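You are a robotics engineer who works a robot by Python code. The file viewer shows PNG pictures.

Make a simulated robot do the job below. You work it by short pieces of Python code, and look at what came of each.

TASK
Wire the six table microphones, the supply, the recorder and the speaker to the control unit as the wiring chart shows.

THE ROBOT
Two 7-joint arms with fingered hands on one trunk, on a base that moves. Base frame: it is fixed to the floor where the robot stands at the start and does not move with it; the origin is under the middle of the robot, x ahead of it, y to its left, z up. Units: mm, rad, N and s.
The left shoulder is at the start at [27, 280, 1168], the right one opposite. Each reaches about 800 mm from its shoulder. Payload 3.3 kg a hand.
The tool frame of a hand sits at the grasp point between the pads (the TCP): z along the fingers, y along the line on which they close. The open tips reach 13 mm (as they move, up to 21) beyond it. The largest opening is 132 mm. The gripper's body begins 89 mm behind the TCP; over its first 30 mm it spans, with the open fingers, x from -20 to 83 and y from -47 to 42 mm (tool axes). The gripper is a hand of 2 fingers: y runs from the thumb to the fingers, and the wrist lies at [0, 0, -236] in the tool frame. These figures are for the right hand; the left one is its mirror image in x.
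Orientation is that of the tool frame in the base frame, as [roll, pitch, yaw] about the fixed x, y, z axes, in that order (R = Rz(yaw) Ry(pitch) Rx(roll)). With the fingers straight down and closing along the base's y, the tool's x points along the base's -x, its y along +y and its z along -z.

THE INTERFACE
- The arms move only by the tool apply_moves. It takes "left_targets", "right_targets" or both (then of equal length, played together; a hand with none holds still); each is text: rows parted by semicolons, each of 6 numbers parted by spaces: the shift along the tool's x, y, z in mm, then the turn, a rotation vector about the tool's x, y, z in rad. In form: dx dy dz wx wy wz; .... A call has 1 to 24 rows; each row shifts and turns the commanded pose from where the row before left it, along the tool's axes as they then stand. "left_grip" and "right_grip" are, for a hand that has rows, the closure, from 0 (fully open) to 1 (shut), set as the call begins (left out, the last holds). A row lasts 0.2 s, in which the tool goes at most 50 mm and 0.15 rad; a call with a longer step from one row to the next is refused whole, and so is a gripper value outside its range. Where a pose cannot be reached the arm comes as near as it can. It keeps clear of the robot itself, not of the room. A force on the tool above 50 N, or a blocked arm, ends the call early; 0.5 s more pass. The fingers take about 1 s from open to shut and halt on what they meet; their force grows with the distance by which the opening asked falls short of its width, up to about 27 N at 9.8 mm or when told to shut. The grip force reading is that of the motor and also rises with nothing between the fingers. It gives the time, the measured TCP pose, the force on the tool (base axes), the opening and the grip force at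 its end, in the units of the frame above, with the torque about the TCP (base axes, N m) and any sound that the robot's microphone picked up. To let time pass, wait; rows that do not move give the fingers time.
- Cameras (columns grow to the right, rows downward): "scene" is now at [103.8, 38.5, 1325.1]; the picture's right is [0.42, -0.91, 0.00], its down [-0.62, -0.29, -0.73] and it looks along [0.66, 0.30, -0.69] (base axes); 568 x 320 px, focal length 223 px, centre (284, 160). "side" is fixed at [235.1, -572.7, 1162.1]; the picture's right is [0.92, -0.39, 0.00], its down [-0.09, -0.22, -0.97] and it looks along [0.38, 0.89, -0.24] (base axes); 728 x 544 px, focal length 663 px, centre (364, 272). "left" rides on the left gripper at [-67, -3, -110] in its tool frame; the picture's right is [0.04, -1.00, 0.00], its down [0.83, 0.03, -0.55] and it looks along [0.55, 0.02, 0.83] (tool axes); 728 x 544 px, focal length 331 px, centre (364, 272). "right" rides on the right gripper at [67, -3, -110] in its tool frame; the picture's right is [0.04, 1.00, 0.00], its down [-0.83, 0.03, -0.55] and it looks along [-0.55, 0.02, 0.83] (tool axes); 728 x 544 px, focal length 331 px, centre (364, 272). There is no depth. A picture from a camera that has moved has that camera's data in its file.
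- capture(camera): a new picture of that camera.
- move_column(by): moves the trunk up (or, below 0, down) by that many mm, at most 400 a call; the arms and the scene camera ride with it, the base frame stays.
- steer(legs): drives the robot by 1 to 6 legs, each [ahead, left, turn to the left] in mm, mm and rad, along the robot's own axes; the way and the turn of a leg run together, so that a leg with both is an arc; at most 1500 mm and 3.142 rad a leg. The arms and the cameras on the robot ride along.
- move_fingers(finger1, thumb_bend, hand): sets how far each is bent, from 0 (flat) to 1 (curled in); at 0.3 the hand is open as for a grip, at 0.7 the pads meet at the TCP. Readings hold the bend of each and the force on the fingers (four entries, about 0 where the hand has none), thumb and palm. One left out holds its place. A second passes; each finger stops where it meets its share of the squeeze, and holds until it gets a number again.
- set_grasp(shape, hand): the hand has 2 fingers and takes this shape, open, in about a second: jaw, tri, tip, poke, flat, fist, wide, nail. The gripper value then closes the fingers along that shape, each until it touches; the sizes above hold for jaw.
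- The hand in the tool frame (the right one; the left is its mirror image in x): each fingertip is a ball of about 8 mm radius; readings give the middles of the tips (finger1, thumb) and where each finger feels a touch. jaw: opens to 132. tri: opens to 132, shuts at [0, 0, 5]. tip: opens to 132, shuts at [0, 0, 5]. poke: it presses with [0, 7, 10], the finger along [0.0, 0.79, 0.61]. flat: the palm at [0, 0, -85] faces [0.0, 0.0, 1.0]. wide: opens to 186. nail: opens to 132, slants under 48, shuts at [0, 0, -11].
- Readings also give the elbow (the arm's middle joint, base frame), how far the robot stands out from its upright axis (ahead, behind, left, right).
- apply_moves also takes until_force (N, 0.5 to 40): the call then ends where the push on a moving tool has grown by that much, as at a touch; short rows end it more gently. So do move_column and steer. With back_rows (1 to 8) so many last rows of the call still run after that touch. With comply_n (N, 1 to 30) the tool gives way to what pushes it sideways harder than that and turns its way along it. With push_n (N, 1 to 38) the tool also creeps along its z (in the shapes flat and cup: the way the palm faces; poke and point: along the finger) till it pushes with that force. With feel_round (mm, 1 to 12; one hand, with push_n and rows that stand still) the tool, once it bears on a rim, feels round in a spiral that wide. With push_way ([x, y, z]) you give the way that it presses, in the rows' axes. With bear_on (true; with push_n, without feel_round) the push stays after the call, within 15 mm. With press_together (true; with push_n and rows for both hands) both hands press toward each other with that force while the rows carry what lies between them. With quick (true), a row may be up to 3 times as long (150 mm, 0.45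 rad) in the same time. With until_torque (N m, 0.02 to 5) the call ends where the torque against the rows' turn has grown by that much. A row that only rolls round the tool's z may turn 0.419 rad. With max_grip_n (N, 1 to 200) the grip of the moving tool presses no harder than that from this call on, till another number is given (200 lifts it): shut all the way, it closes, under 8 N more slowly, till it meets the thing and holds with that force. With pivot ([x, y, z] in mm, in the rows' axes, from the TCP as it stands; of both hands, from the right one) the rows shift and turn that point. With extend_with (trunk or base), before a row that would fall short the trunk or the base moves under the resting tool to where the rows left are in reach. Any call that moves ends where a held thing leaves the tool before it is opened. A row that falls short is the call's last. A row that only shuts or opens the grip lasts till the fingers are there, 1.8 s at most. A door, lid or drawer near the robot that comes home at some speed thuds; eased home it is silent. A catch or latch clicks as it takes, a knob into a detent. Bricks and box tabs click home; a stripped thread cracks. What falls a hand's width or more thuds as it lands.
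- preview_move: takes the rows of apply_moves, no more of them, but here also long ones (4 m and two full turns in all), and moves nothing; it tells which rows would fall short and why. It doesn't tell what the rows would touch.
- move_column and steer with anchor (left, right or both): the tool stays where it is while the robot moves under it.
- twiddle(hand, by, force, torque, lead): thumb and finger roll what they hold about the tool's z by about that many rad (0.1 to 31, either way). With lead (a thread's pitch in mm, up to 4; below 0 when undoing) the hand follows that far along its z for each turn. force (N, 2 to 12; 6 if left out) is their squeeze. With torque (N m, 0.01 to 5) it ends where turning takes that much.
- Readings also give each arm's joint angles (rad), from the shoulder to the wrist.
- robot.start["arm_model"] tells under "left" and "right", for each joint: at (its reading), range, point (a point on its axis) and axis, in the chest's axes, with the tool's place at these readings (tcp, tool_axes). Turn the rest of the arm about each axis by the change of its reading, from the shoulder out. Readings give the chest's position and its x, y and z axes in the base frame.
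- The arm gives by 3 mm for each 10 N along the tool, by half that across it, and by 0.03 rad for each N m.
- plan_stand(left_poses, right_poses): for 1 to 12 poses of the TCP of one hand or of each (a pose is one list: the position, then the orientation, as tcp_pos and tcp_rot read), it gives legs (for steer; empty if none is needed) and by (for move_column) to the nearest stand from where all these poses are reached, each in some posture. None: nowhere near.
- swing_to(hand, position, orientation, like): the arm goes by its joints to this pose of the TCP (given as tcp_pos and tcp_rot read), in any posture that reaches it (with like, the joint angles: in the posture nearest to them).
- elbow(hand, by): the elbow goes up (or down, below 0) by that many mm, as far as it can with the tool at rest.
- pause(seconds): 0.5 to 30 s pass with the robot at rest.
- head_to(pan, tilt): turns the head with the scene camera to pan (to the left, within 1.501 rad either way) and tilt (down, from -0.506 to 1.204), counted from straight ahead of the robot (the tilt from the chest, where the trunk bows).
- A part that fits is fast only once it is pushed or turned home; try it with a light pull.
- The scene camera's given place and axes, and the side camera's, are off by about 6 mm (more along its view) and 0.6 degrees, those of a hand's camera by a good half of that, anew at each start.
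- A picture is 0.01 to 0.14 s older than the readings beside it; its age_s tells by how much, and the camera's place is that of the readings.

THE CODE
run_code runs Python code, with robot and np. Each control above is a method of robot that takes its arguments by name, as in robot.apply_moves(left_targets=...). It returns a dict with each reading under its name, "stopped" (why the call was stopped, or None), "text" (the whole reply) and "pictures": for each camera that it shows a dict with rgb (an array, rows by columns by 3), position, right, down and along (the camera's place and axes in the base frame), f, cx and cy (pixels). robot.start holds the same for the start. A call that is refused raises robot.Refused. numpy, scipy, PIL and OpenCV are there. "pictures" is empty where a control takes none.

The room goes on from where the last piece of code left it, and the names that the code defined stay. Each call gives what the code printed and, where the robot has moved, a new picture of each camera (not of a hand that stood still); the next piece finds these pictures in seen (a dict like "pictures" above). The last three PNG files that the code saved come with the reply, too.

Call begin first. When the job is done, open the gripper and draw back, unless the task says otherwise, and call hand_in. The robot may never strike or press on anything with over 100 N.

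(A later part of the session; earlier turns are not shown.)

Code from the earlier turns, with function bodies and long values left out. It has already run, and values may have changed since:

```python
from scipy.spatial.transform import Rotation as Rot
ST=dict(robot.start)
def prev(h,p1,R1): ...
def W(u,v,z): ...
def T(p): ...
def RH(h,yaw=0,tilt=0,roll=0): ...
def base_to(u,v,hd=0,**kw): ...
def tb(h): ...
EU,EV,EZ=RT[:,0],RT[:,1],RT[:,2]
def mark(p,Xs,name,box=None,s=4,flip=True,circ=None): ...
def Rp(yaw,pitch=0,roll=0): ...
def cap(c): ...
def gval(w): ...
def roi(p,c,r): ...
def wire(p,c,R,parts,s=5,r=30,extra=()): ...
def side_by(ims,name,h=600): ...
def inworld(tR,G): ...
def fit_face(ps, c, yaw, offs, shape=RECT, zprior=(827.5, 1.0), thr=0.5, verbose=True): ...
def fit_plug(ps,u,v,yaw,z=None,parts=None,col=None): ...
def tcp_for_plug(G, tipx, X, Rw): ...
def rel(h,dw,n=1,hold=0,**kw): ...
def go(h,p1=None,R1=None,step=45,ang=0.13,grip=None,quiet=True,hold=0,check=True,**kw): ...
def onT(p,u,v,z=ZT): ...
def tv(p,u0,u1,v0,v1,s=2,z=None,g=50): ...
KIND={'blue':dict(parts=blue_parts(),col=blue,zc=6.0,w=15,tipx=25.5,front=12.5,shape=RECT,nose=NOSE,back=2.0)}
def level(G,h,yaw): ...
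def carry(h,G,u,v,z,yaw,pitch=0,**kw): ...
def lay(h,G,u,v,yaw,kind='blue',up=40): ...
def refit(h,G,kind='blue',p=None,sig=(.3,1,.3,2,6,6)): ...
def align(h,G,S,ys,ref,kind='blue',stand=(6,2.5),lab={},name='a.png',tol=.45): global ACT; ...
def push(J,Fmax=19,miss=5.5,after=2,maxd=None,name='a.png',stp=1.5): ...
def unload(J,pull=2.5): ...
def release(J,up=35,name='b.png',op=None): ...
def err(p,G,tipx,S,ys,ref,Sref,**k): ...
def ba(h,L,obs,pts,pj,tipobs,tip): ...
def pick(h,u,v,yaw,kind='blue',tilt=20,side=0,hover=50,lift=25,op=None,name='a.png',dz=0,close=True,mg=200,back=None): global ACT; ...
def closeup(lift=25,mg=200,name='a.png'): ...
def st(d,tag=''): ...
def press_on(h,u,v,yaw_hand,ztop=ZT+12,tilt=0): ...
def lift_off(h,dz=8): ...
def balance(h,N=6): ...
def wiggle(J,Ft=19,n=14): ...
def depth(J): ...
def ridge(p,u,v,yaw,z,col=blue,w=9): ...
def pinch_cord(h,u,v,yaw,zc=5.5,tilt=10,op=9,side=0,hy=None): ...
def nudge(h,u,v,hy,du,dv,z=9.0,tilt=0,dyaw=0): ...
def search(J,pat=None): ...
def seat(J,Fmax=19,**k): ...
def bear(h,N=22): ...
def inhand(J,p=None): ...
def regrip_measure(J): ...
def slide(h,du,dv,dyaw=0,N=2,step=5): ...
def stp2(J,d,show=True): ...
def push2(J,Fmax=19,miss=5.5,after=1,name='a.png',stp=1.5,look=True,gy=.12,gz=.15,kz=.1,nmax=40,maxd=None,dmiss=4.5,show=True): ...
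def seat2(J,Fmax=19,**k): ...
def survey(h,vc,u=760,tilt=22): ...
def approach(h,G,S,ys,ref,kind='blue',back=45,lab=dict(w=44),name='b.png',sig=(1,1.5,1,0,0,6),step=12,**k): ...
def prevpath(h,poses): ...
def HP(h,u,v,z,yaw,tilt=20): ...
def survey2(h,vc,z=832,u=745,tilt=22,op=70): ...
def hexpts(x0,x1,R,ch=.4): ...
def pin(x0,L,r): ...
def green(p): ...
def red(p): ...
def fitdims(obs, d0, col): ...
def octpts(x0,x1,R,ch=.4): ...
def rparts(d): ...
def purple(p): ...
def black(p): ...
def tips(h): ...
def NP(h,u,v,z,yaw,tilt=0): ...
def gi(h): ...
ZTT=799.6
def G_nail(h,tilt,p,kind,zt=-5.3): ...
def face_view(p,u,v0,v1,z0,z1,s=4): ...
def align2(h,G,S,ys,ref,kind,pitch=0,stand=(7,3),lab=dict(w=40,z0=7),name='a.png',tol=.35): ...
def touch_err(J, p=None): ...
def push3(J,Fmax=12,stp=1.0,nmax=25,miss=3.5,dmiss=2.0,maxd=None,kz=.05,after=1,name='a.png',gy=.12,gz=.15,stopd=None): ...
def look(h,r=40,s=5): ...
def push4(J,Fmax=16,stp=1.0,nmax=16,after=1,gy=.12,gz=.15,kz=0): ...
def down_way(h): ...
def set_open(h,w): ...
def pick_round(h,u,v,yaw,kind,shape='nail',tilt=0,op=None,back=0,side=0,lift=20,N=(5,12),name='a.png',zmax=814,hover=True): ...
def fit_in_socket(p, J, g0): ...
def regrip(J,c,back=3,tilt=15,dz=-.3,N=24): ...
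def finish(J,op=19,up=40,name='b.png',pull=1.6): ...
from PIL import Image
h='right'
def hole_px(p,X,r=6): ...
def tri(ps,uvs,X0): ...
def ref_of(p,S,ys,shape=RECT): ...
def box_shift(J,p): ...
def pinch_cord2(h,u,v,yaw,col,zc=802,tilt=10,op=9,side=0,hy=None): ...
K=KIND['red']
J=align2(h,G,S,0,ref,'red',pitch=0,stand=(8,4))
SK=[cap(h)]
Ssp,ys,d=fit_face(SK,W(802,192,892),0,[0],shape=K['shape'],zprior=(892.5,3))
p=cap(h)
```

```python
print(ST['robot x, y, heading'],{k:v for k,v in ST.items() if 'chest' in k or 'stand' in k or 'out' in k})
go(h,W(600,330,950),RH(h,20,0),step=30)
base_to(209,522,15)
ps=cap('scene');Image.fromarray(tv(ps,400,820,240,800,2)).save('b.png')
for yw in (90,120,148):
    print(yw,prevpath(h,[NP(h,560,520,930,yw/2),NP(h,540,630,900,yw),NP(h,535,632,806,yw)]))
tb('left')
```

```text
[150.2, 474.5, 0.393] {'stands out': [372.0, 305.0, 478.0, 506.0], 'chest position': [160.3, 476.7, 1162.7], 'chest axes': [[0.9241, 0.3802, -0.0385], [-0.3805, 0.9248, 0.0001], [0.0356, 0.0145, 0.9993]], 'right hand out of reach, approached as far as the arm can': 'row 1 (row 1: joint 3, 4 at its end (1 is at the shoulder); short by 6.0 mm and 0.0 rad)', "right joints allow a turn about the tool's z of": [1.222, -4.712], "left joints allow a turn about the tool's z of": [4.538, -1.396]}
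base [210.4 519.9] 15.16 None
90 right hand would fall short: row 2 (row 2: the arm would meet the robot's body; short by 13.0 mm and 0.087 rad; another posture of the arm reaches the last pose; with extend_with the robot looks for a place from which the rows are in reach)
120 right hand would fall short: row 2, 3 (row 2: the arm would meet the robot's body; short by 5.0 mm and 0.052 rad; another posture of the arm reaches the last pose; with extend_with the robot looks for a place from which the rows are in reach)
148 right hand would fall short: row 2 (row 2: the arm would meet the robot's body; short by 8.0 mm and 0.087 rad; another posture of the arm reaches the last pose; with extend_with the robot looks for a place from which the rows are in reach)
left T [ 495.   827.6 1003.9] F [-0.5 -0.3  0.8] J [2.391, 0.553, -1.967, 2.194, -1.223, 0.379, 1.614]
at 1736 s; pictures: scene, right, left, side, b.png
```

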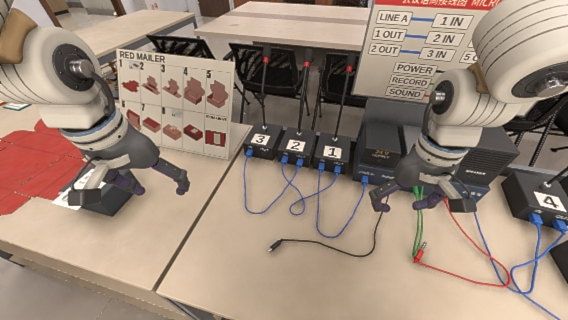

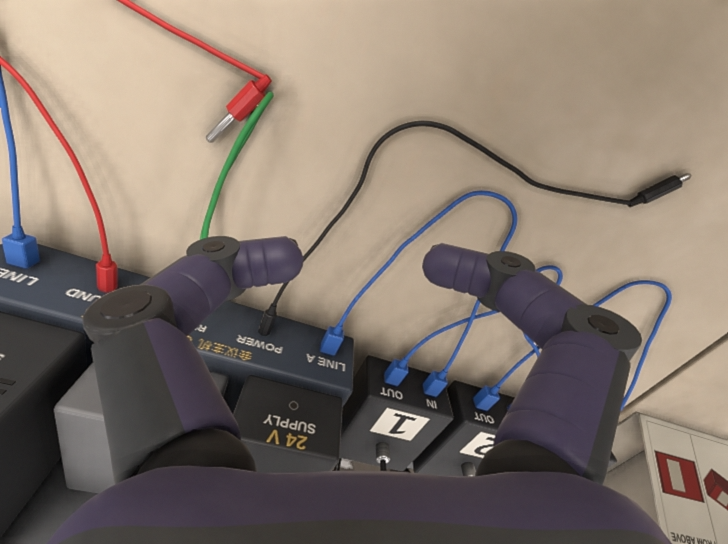

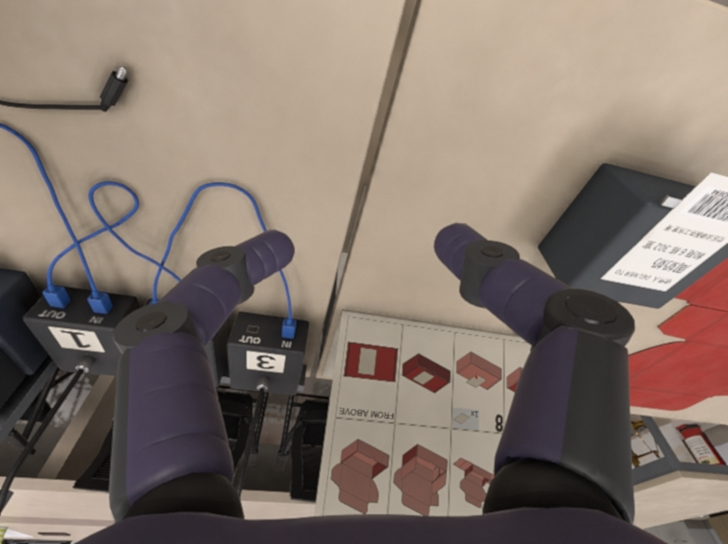

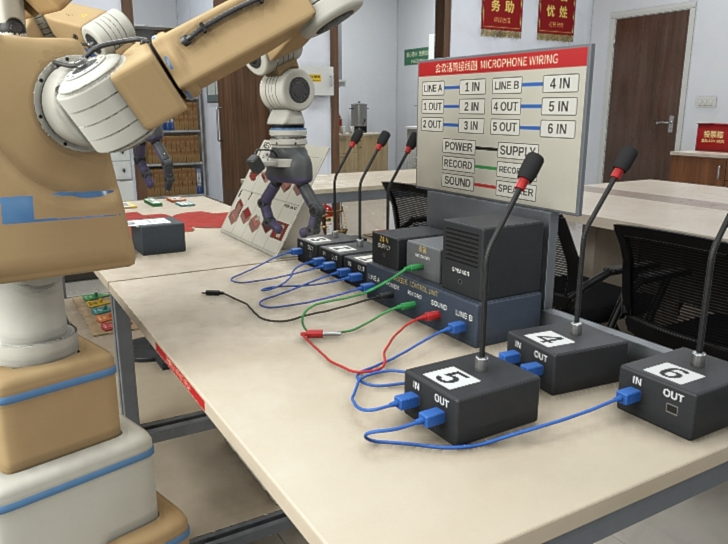

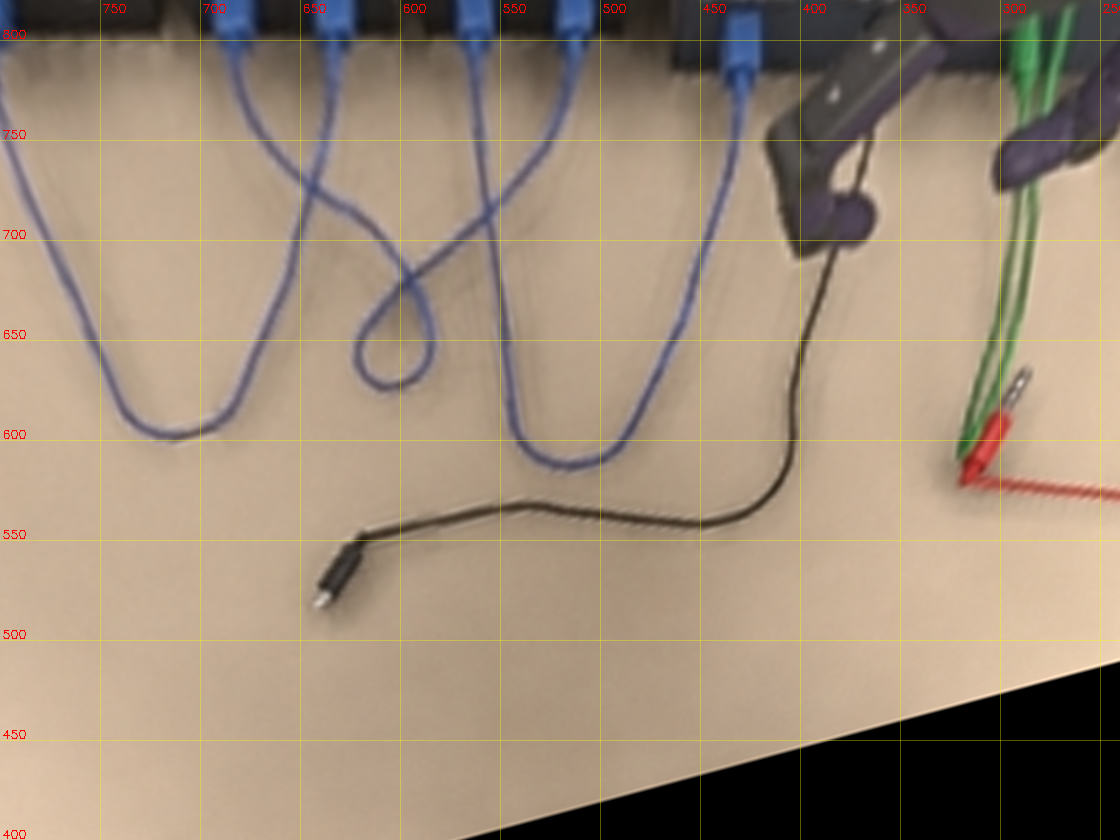

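```python
p=cap(h);Kk=KIND['black']
xk,e=fit_plug([p],535,632,148,ZTT+5.6,Kk['parts'],Kk['col']);print(xk,e)
u,v,yw=xk[:3]
for z in(875,855,835):
    print(z,prevpath(h,[NP(h,580,480,900,60),NP(h,560,560,z+10,110),NP(h,u,v,z,yw),NP(h,u,v,806,yw),NP(h,u,v,830,yw)]))
print(robot.plan_stand(right_poses=[list(map(float,np.r_[NP(h,u,v,z,yw)[0],Rot.from_matrix(NP(h,u,v,z,yw)[1]).as_euler('xyz')])) for z in(860,806)])['text'])
Image.fromarray(np.ascontiguousarray(wire(p,W(u,v,ZTT+5.6),Rp(yw),Kk['parts'],r=50))).save('a.png')
```

```text
[540.52 630.94 143.1  805.2 ] 0.145
875 right hand would fall short: row 3 (row 3: the arm would meet the robot's body; short by 12.0 mm and 0.105 rad; another posture of the arm reaches the last pose; with extend_with the robot looks for a place from which the rows are in reach)
855 right hand would fall short: row 3 (row 3: the arm would meet the robot's body; short by 16.0 mm and 0.14 rad; another posture of the arm reaches the last pose; with extend_with the robot looks for a place from which the rows are in reach)
835 right hand would fall short: row 3 (row 3: the arm would meet the robot's body; short by 16.0 mm and 0.122 rad; another posture of the arm reaches the last pose; with extend_with the robot looks for a place from which the rows are in reach)
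legs: [[0.0, 75.0, 0.0]]
by: 0.0
at 1736 s; pictures: scene, side, a.png
```

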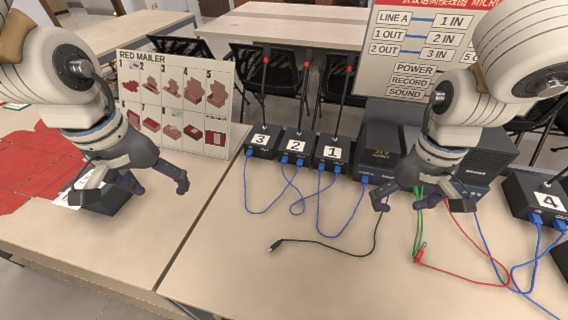

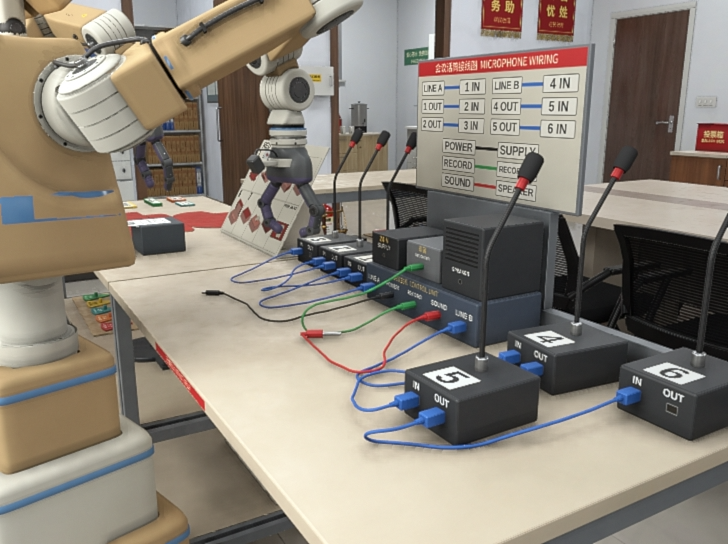

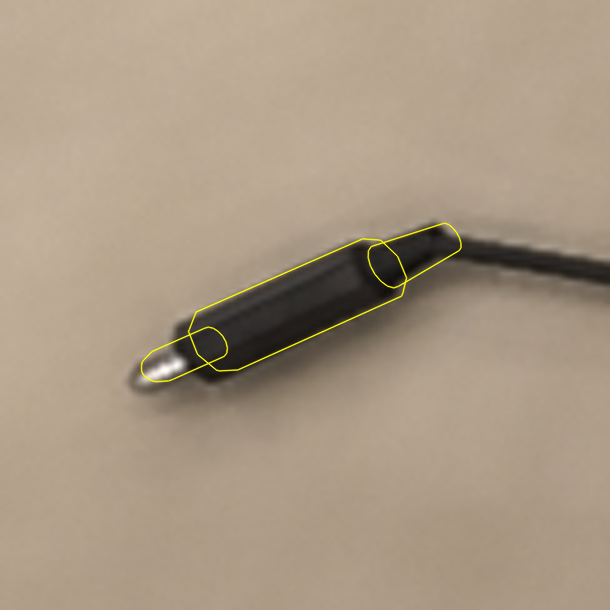

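```python
base_to(115,522,15);base_to(112,615,15)
print(prevpath(h,[NP(h,540,560,910,70),NP(h,540,600,880,110),NP(h,u,v,855,yw),NP(h,u,v,806,yw),NP(h,u,v,850,yw),NP(h,570,600,860,90),NP(h,570,560,870,45),NP(h,570,540,870,0)]))
tb(h);tb('left')
```

```text
base [113.1 522.3] 15.1 None
base [112.  616.6] 15.1 None
every row is in reach
right T [508.5 493.4 950.1] F [ 0.4  0.2 -0.6] J [2.199, 0.51, -2.004, 2.053, -1.225, 0.398, 1.412]
left T [ 399.7  923.  1004.8] F [1.  0.3 0.1] J [2.393, 0.553, -1.967, 2.194, -1.223, 0.379, 1.614]
at 1740 s; pictures: scene, right, left, side
```

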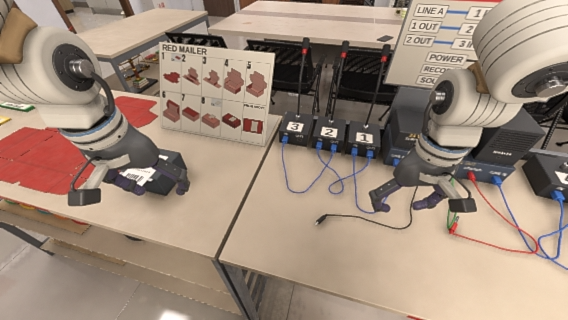

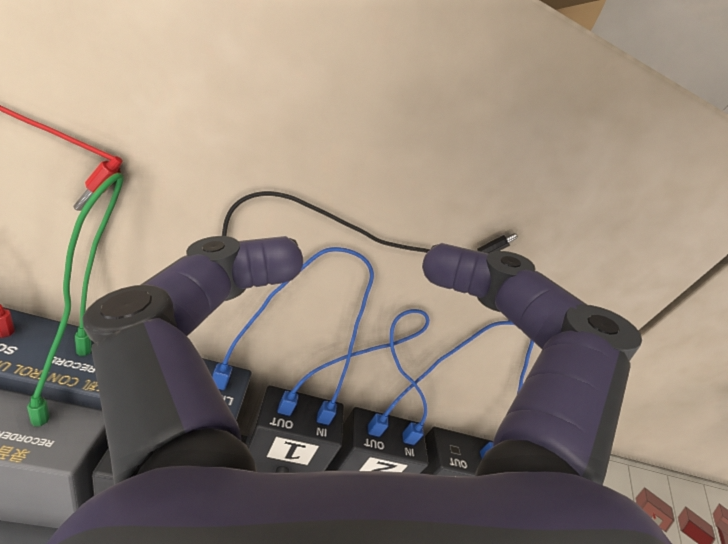

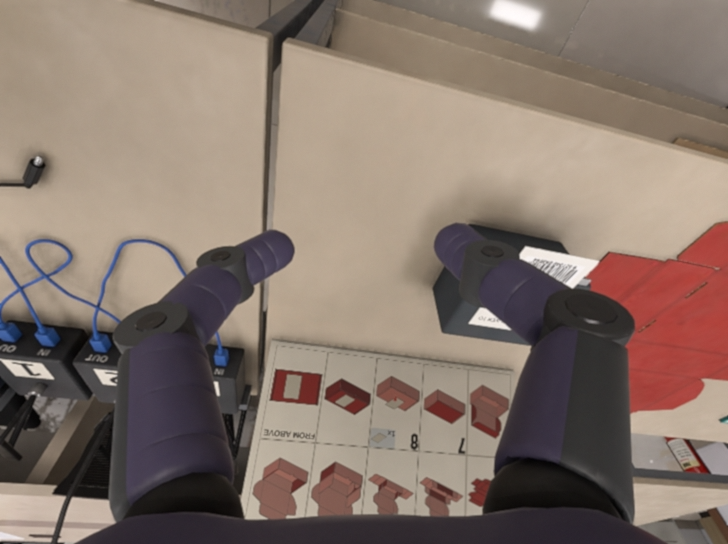

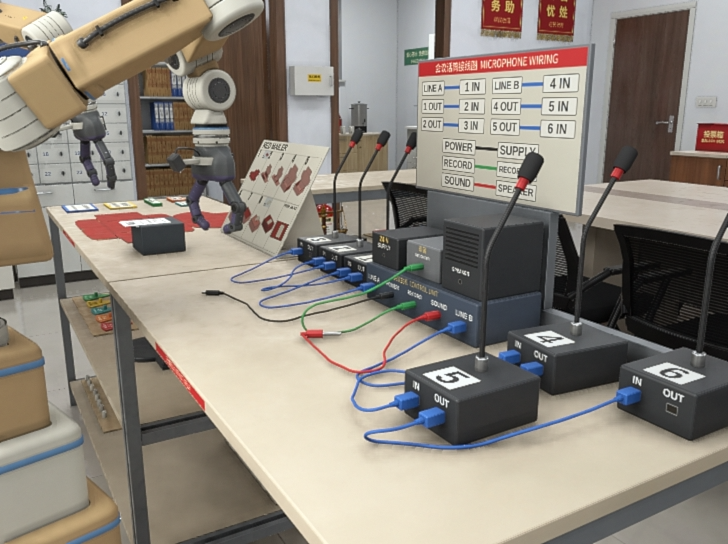

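```python
go(h,*NP(h,540,560,910,70),step=25,grip=gval(22));go(h,*NP(h,540,600,880,110),step=25)
K=KIND['black']
G=pick_round(h,u,v,yw,'black',shape='nail',tilt=0,back=2,N=(5,12))
```

```text
fit1 [536.11 633.69 145.8  805.2 ] 0.1
fit2 [537.39 632.6  146.2  805.2 ] 0.099
down [539.1 632.5 808.1] fit3 [537.16 631.35 147.1  805.2 ] 0.091 tips-plug [-1.  -2.1  2.9] [[0.1, 16.2, -2.8], [0.0, -17.2, -2.0]]
tips [538.8 634.9 808.8] [[0.6, 10.6, -12.0], [-0.2, -13.1, -12.4]] touch [[0.2, 7.5, -9.5], [0.3, -8.1, -9.1]] ff [5.4, 0.1, 0.0, 0.0, 4.8, 0.1] open 9.4 gf 4.8 F [-0.  -0.1  2.4]
tips [540.  634.3 825.8] [[-0.3, 10.1, -10.5], [-0.2, -12.6, -12.1]] touch [[-0.1, 5.3, -11.1], [0.0, -6.8, -10.4]] ff [9.2, 0.0, 0.0, 0.1, 9.1, 0.1] open 7.2 gf 11.7 F [-0.3 -0.2 -0.5]
held [-3.2 -1.7 -4.8] (array([ 3.2, -0.4,  0. ,  0. ,  0. , -2.3]), 0.062)
at 1756 s; pictures: scene, right, side, a.png
```

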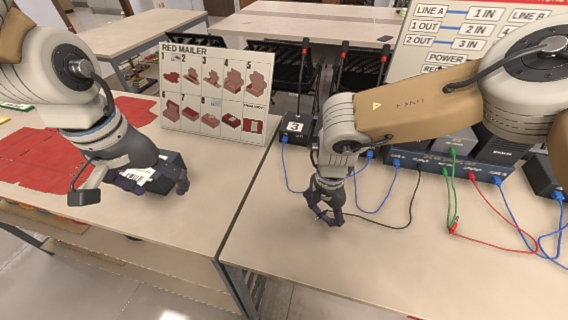

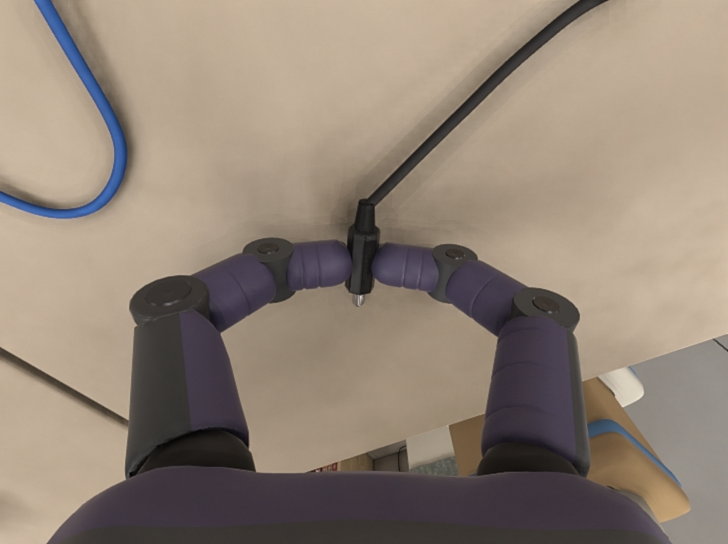

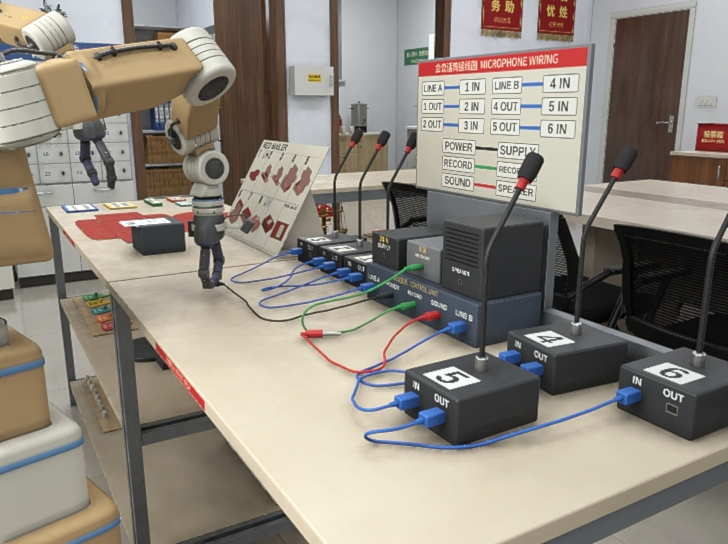

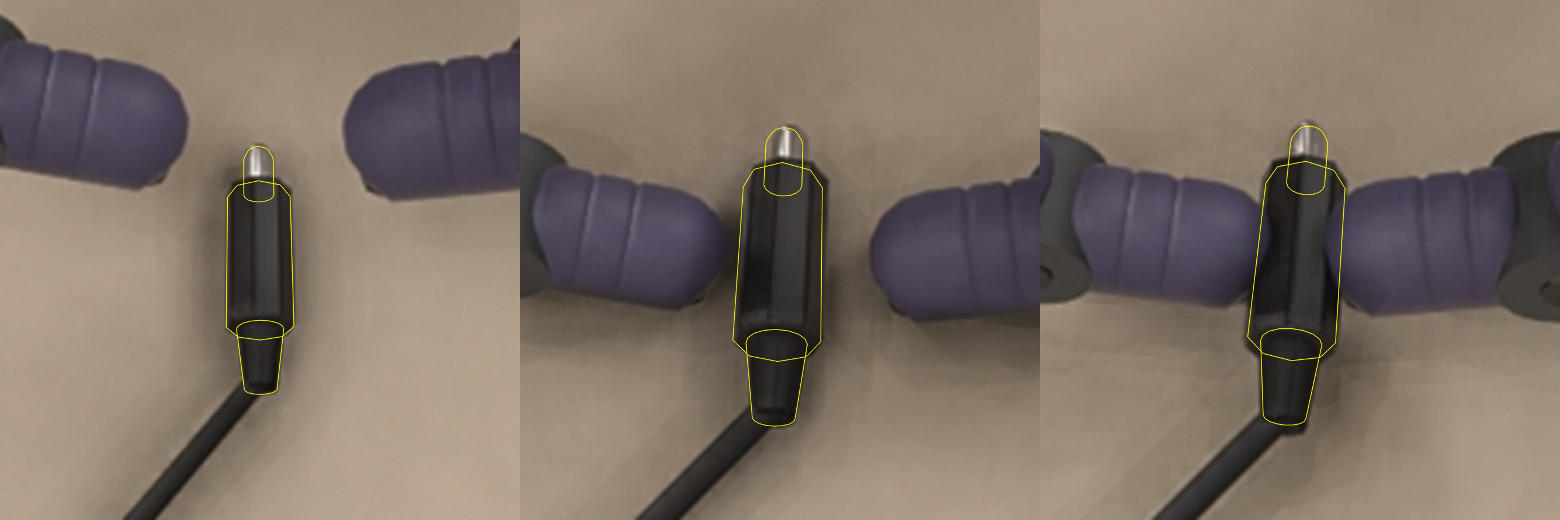

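```python
p=cap(h);G=G_nail(h,0,p,'black',zt=-10.2);print(G[0].round(1),G[2:])
ims=[wire(p,*inworld(p['tcp'],G),K['parts'],r=30)]
carry(h,G,545,625,850,140,step=10)
carry(h,G,570,600,865,90,step=12,ang=.1)
carry(h,G,585,570,875,45,step=12,ang=.1)
carry(h,G,595,545,885,5,step=12,ang=.1,hold=3)
gi(h);p=cap(h);G=G_nail(h,0,p,'black',zt=-10.2);print(G[0].round(1),G[2:])
ims.append(wire(p,*inworld(p['tcp'],G),K['parts'],r=30));side_by(ims,'a.png',700)
```

```text
[  0.4  -1.8 -10.2] (array([-0.4, -0.5,  0. ,  0. ,  0. , -2.6]), 0.088)
tips [596.6 544.8 887.9] [[-0.3, 10.1, -10.5], [-0.2, -12.6, -12.1]] touch [[0.5, 5.0, -10.5], [0.0, -6.9, -11.7]] ff [9.1, 0.1, 0.0, 0.0, 9.1, 0.0] open 7.2 gf 12.5 F [ 0.2  0.2 -0.1]
[ -0.5  -2.3 -10.2] (array([ 0.5, -1. ,  0. ,  0. ,  0. , -2.7]), 0.078)
at 1764 s; pictures: scene, right, side, a.png
```

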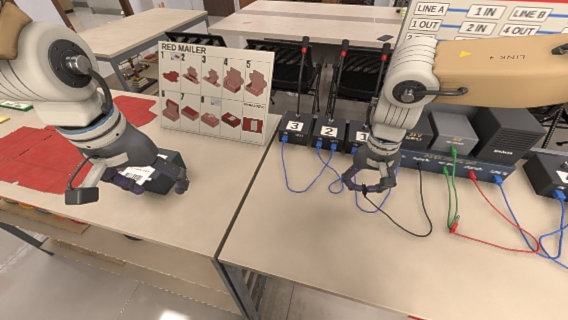

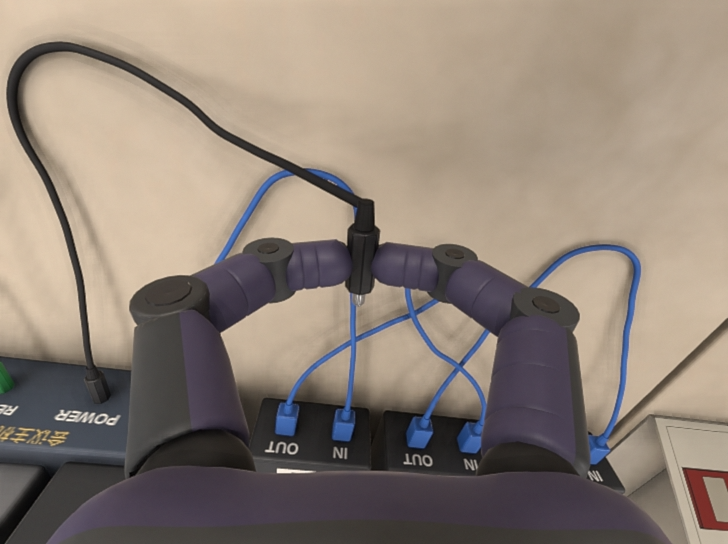

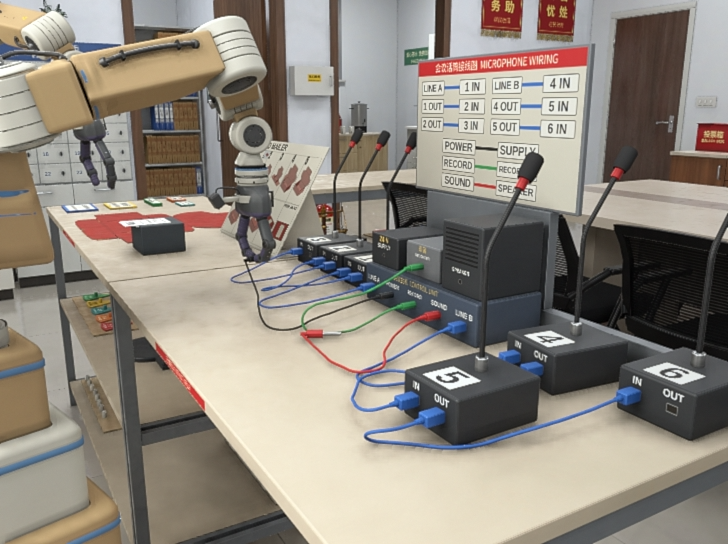

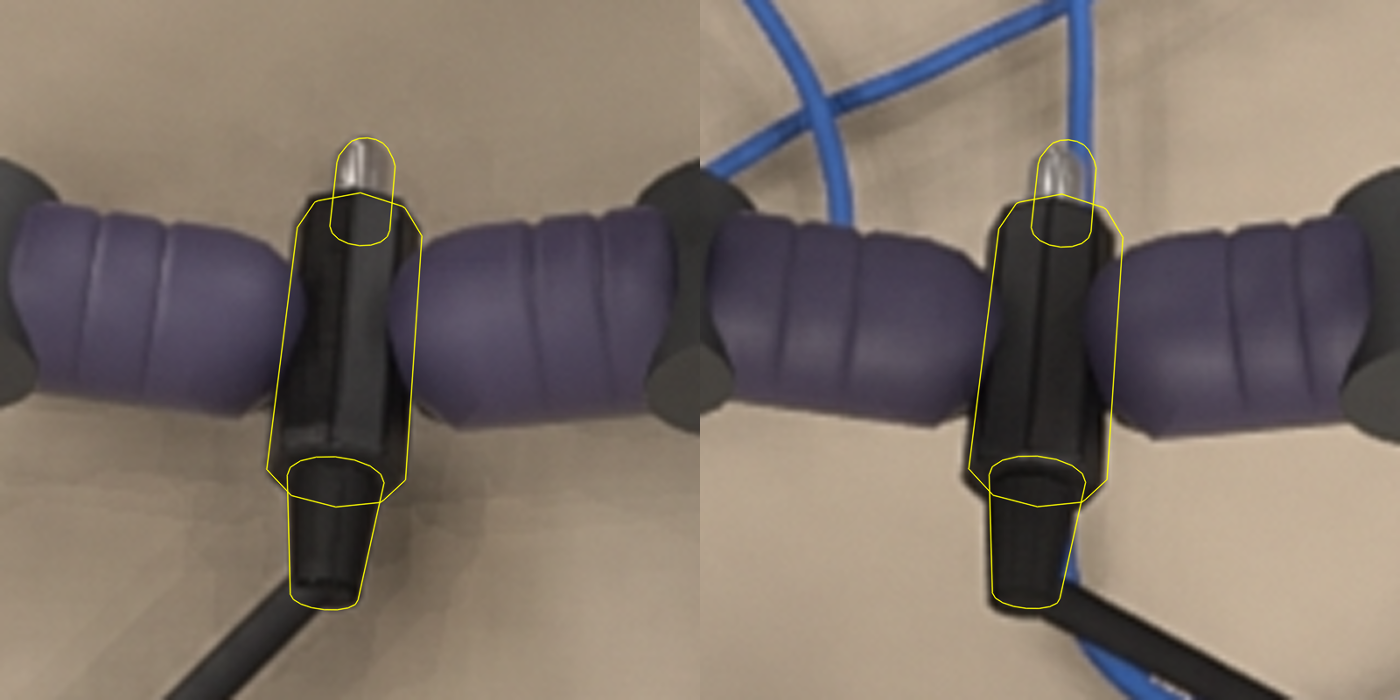

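```python
base_to(112,518,15);base_to(210,518,15);tb(h);gi(h)
SU=[];GS=[]
for u,v,z in((700,430,905),(725,398,915),(730,425,885),(745,413,897)):
    carry(h,G,u,v,z,0,0,step=12,hold=4);SU.append(cap(h))
Ssu,ys,d=fit_face(SU,W(803,413,892.3),0,[0],shape=K['shape'],zprior=(892.3,.7))
side_by([mark(q,[Ssu],None,roi(q,Ssu,25),6) for q in SU],'b.png',350)
side_by([wire(q,*inworld(q['tcp'],G),K['parts'],r=30) for q in SU],'a.png',450)
Image.fromarray(face_view(SU[0],T(Ssu)[0],340,490,850,950,6)).save('c.png')
print(prev(h,*tcp_for_plug(G,K['tipx'],Ssu+EU*12,Rp(0)))[:100])
```

```text
base [116.  519.1] 14.99 None
base [207.5 514.4] 14.82 None
right T [688.3 446.8 876.1] F [-1.3 -0.6  0.2] J [1.899, 0.281, -2.012, 1.445, -1.244, 0.319, 1.279]
tips [688.8 445.6 887.4] [[-0.3, 10.1, -10.5], [-0.2, -12.6, -12.1]] touch [[-0.1, 4.9, -11.3], [0.1, -6.5, -10.9]] ff [9.1, 0.1, 0.1, 0.0, 9.1, 0.0] open 7.2 gf 11.8 F [-1.3 -0.6  0.2]
face [801.8 415.4 892.3  -0. ] n [0.9, 0.96, 0.94, 0.95] chi 0.68 last d [-0.  -0.4 -0.1]
every row is in reach
right fingertips at the last pose, as now bent (base frame): [[730.0, 525.0, 8
at 1773 s; pictures: scene, right, left, side, b.png, a.png, c.png
```

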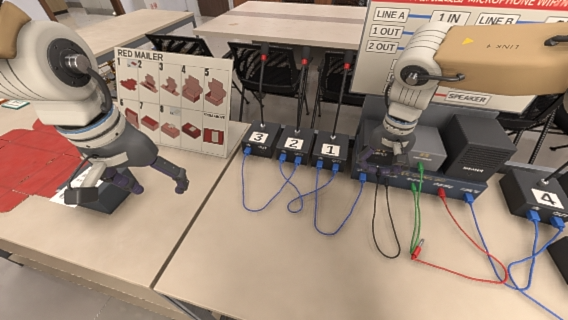

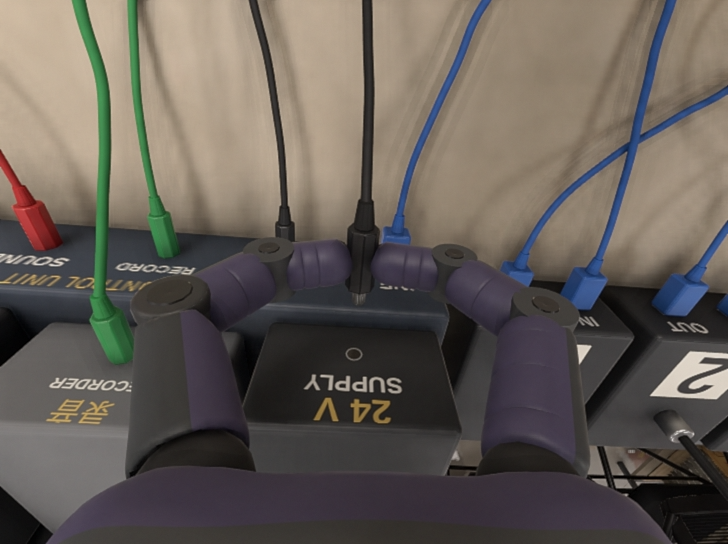

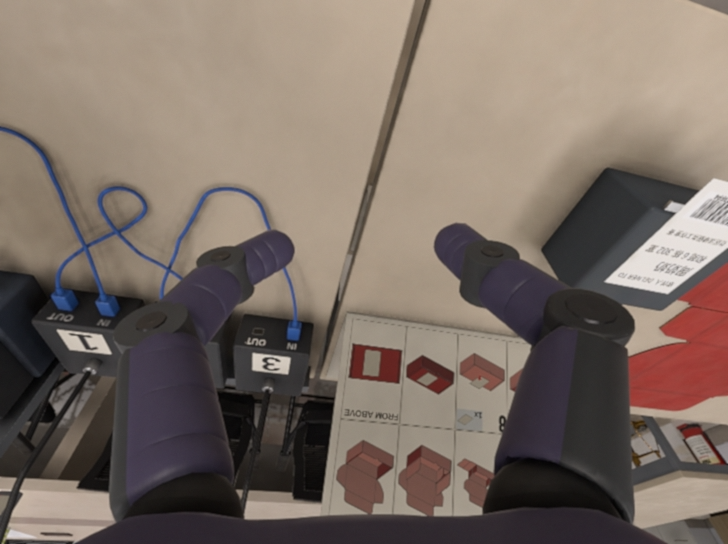

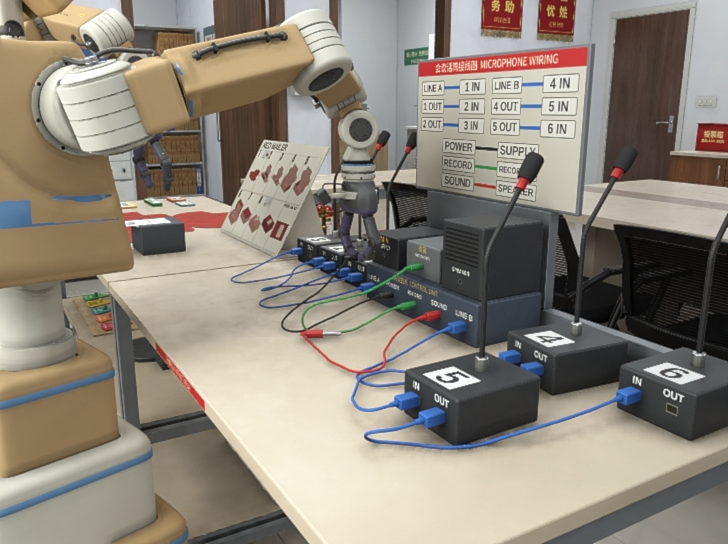

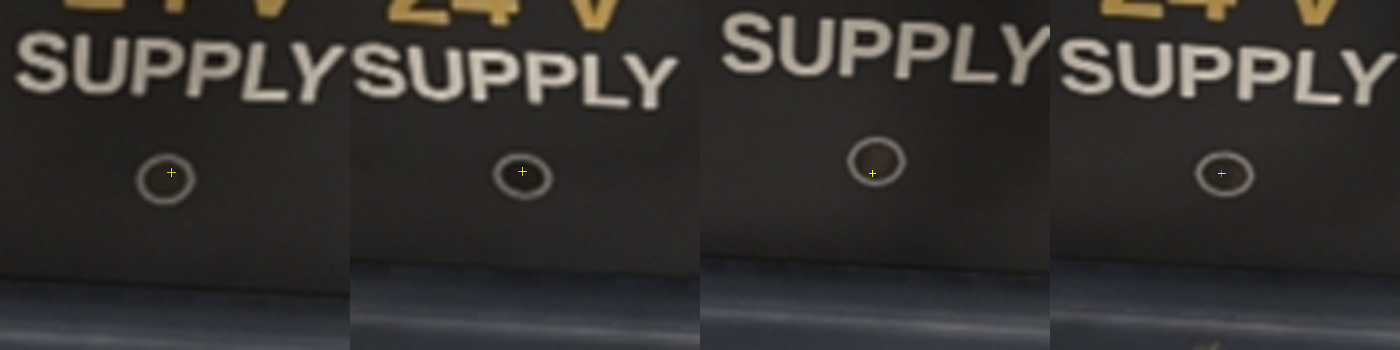

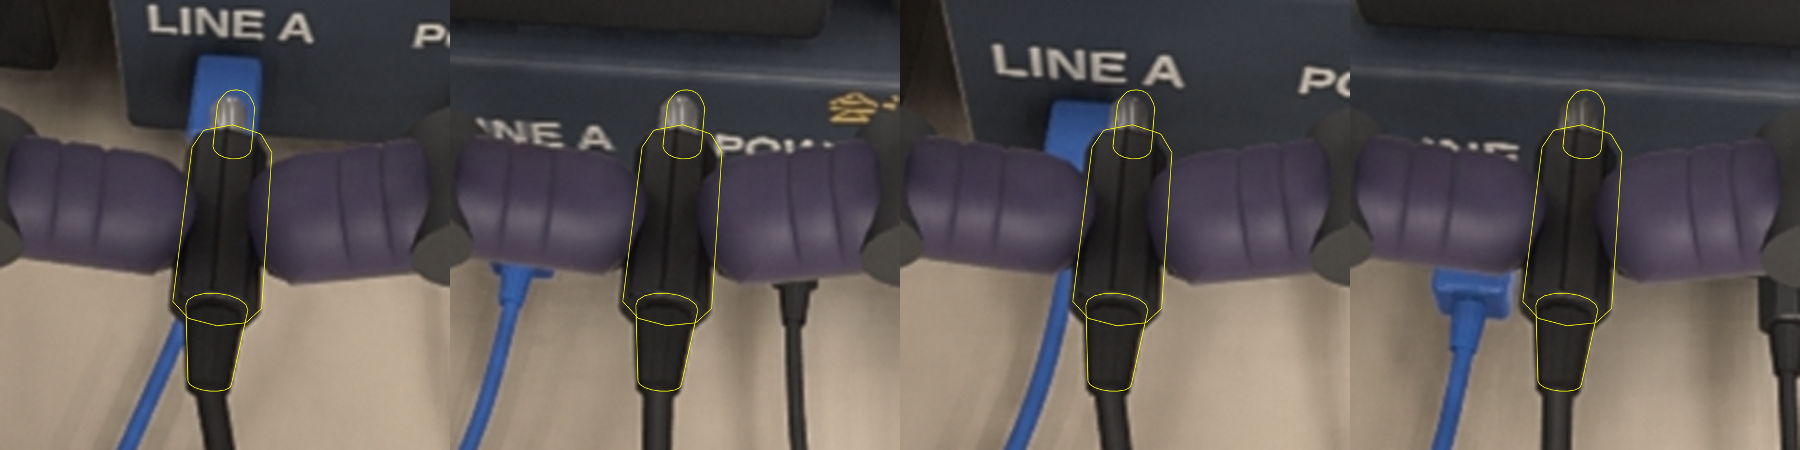

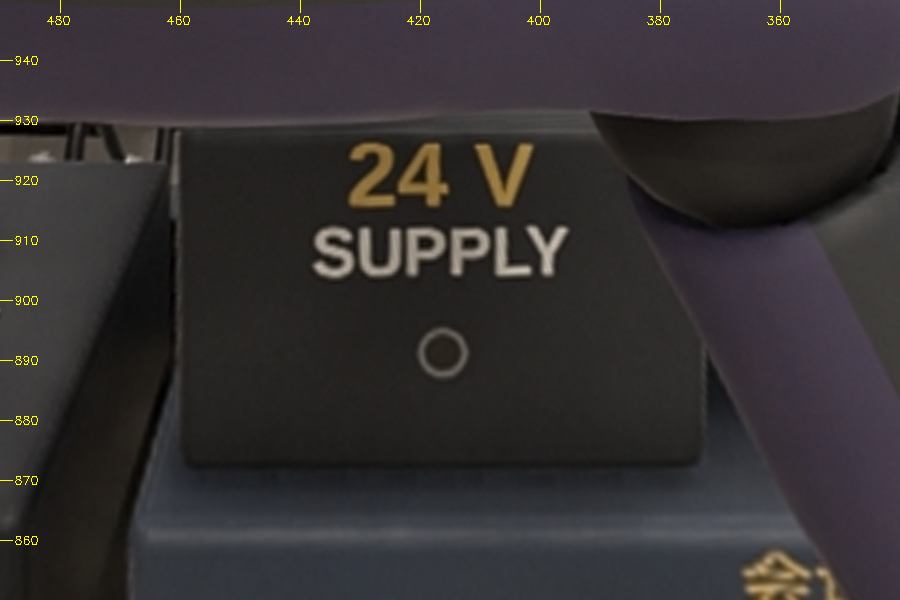

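```python
G0=G
G=(G0[0]+G0[1]@np.array([-.5,0,0]),G0[1]@Rot.from_euler('z',1.4,degrees=True).as_matrix())
side_by([wire(q,*inworld(q['tcp'],G),K['parts'],r=25,s=8) for q in SU[:2]],'b.png',700)
S=W(802.3,415.4,892.2)
carry(h,G,760,415.4,892.2,0,0,step=8,hold=4);ref=cap(h)
J=align2(h,G,S,0,ref,'black',pitch=0,stand=(8,4),lab=dict(w=40,z0=9))
```

```text
align [-6.7 -0.  -3.1] 0.99
align [-8.7 -0.   0.9] 0.99
align [-7.5  0.  -0.5] 0.99
align [-7.5 -0.  -0.3] 0.99
align [-7.5 -0.  -0.3] 0.99
align [-5.2  0.5 -0.6] 0.99
align [-4.6 -0.2  0.6] 0.99
align [-3.4 -0.6 -1.4] 0.99
align [-4.1  0.2  0.4] 0.98
at 1783 s; pictures: scene, right, side, b.png, a.png
```

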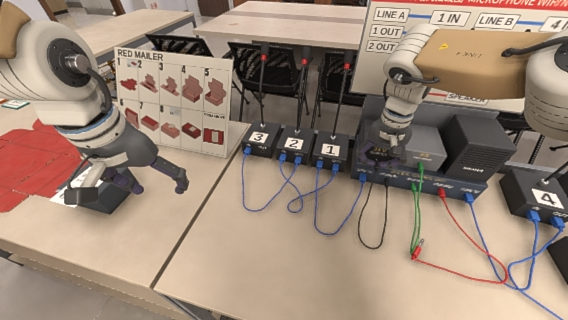

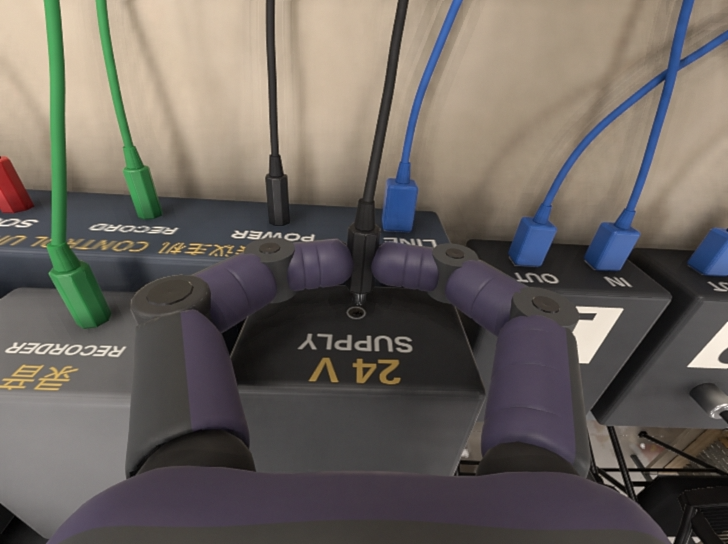

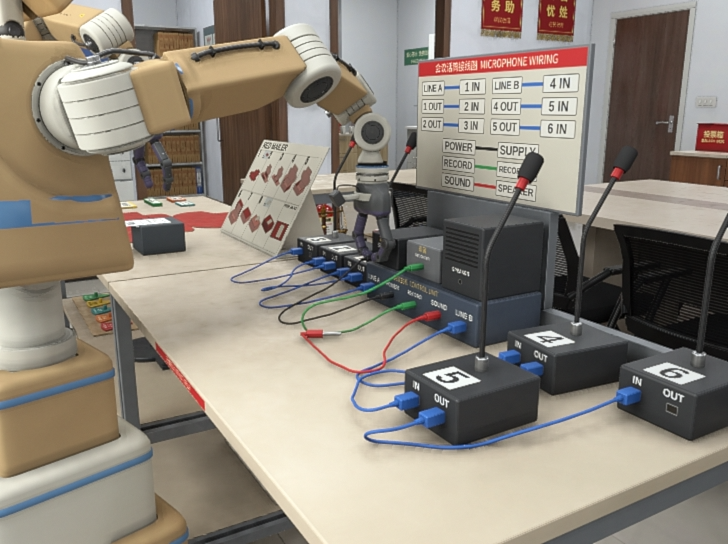

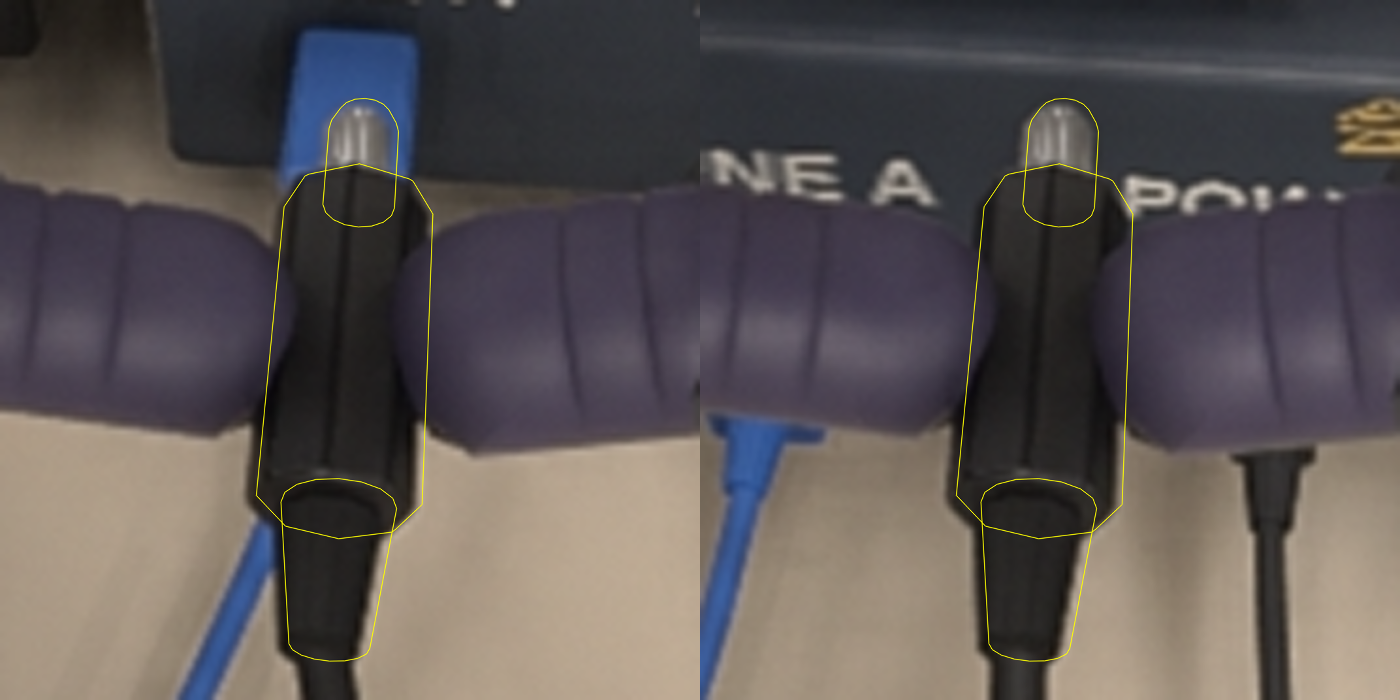

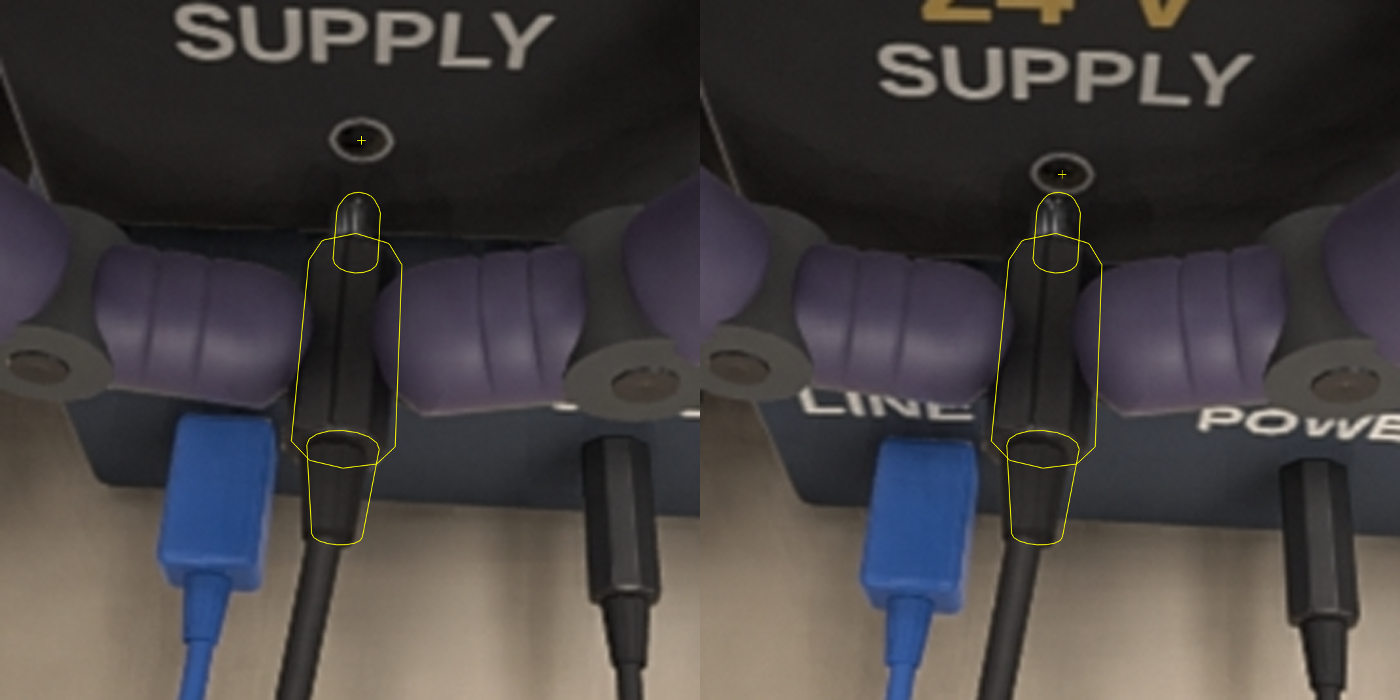

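```python
G=(G[0]+G[1]@np.array([0,.5,0]),G[1]@Rot.from_euler('z',-.6,degrees=True).as_matrix());J['G']=G
rel(h,-EV*.5,1,2)
push3(J,Fmax=3.8,miss=1.8,dmiss=2.5,stopd=7,nmax=14)
```

```text
[-5.   0.  -0.1] F [-0.2 -0.  -0.2] e [-3.5  0.   1.2] if touching [ 0.   0.2 -2.9] 0.99 op 6.0
[-3.7 -0.5  1.6] F [-0.1  0.1 -0.3] e [-1.5  0.1  0.7] if touching [ 0.   0.1 -1. ] 0.93 op 6.0
[-2.3 -0.2  1. ] F [-0.3 -0.3  0. ] e [-1.8  0.4  1.8] if touching [-0.   0.5 -0.4] 0.99 op 6.0
[-2.2 -0.3  1.1] F [-0.3 -0.4  0.2] e [-1.7  0.3  1.8] if touching [ 0.   0.4 -0.2] 0.99 op 6.0
[-0.9  0.4  0.8] F [-1.9 -1.7  0.6] e [0.5 0.8 1.6] if touching [0.  0.8 2.2] 0.97 op 6.0
end: miss snap False
at 1788 s; pictures: scene, right, side, a.png
```

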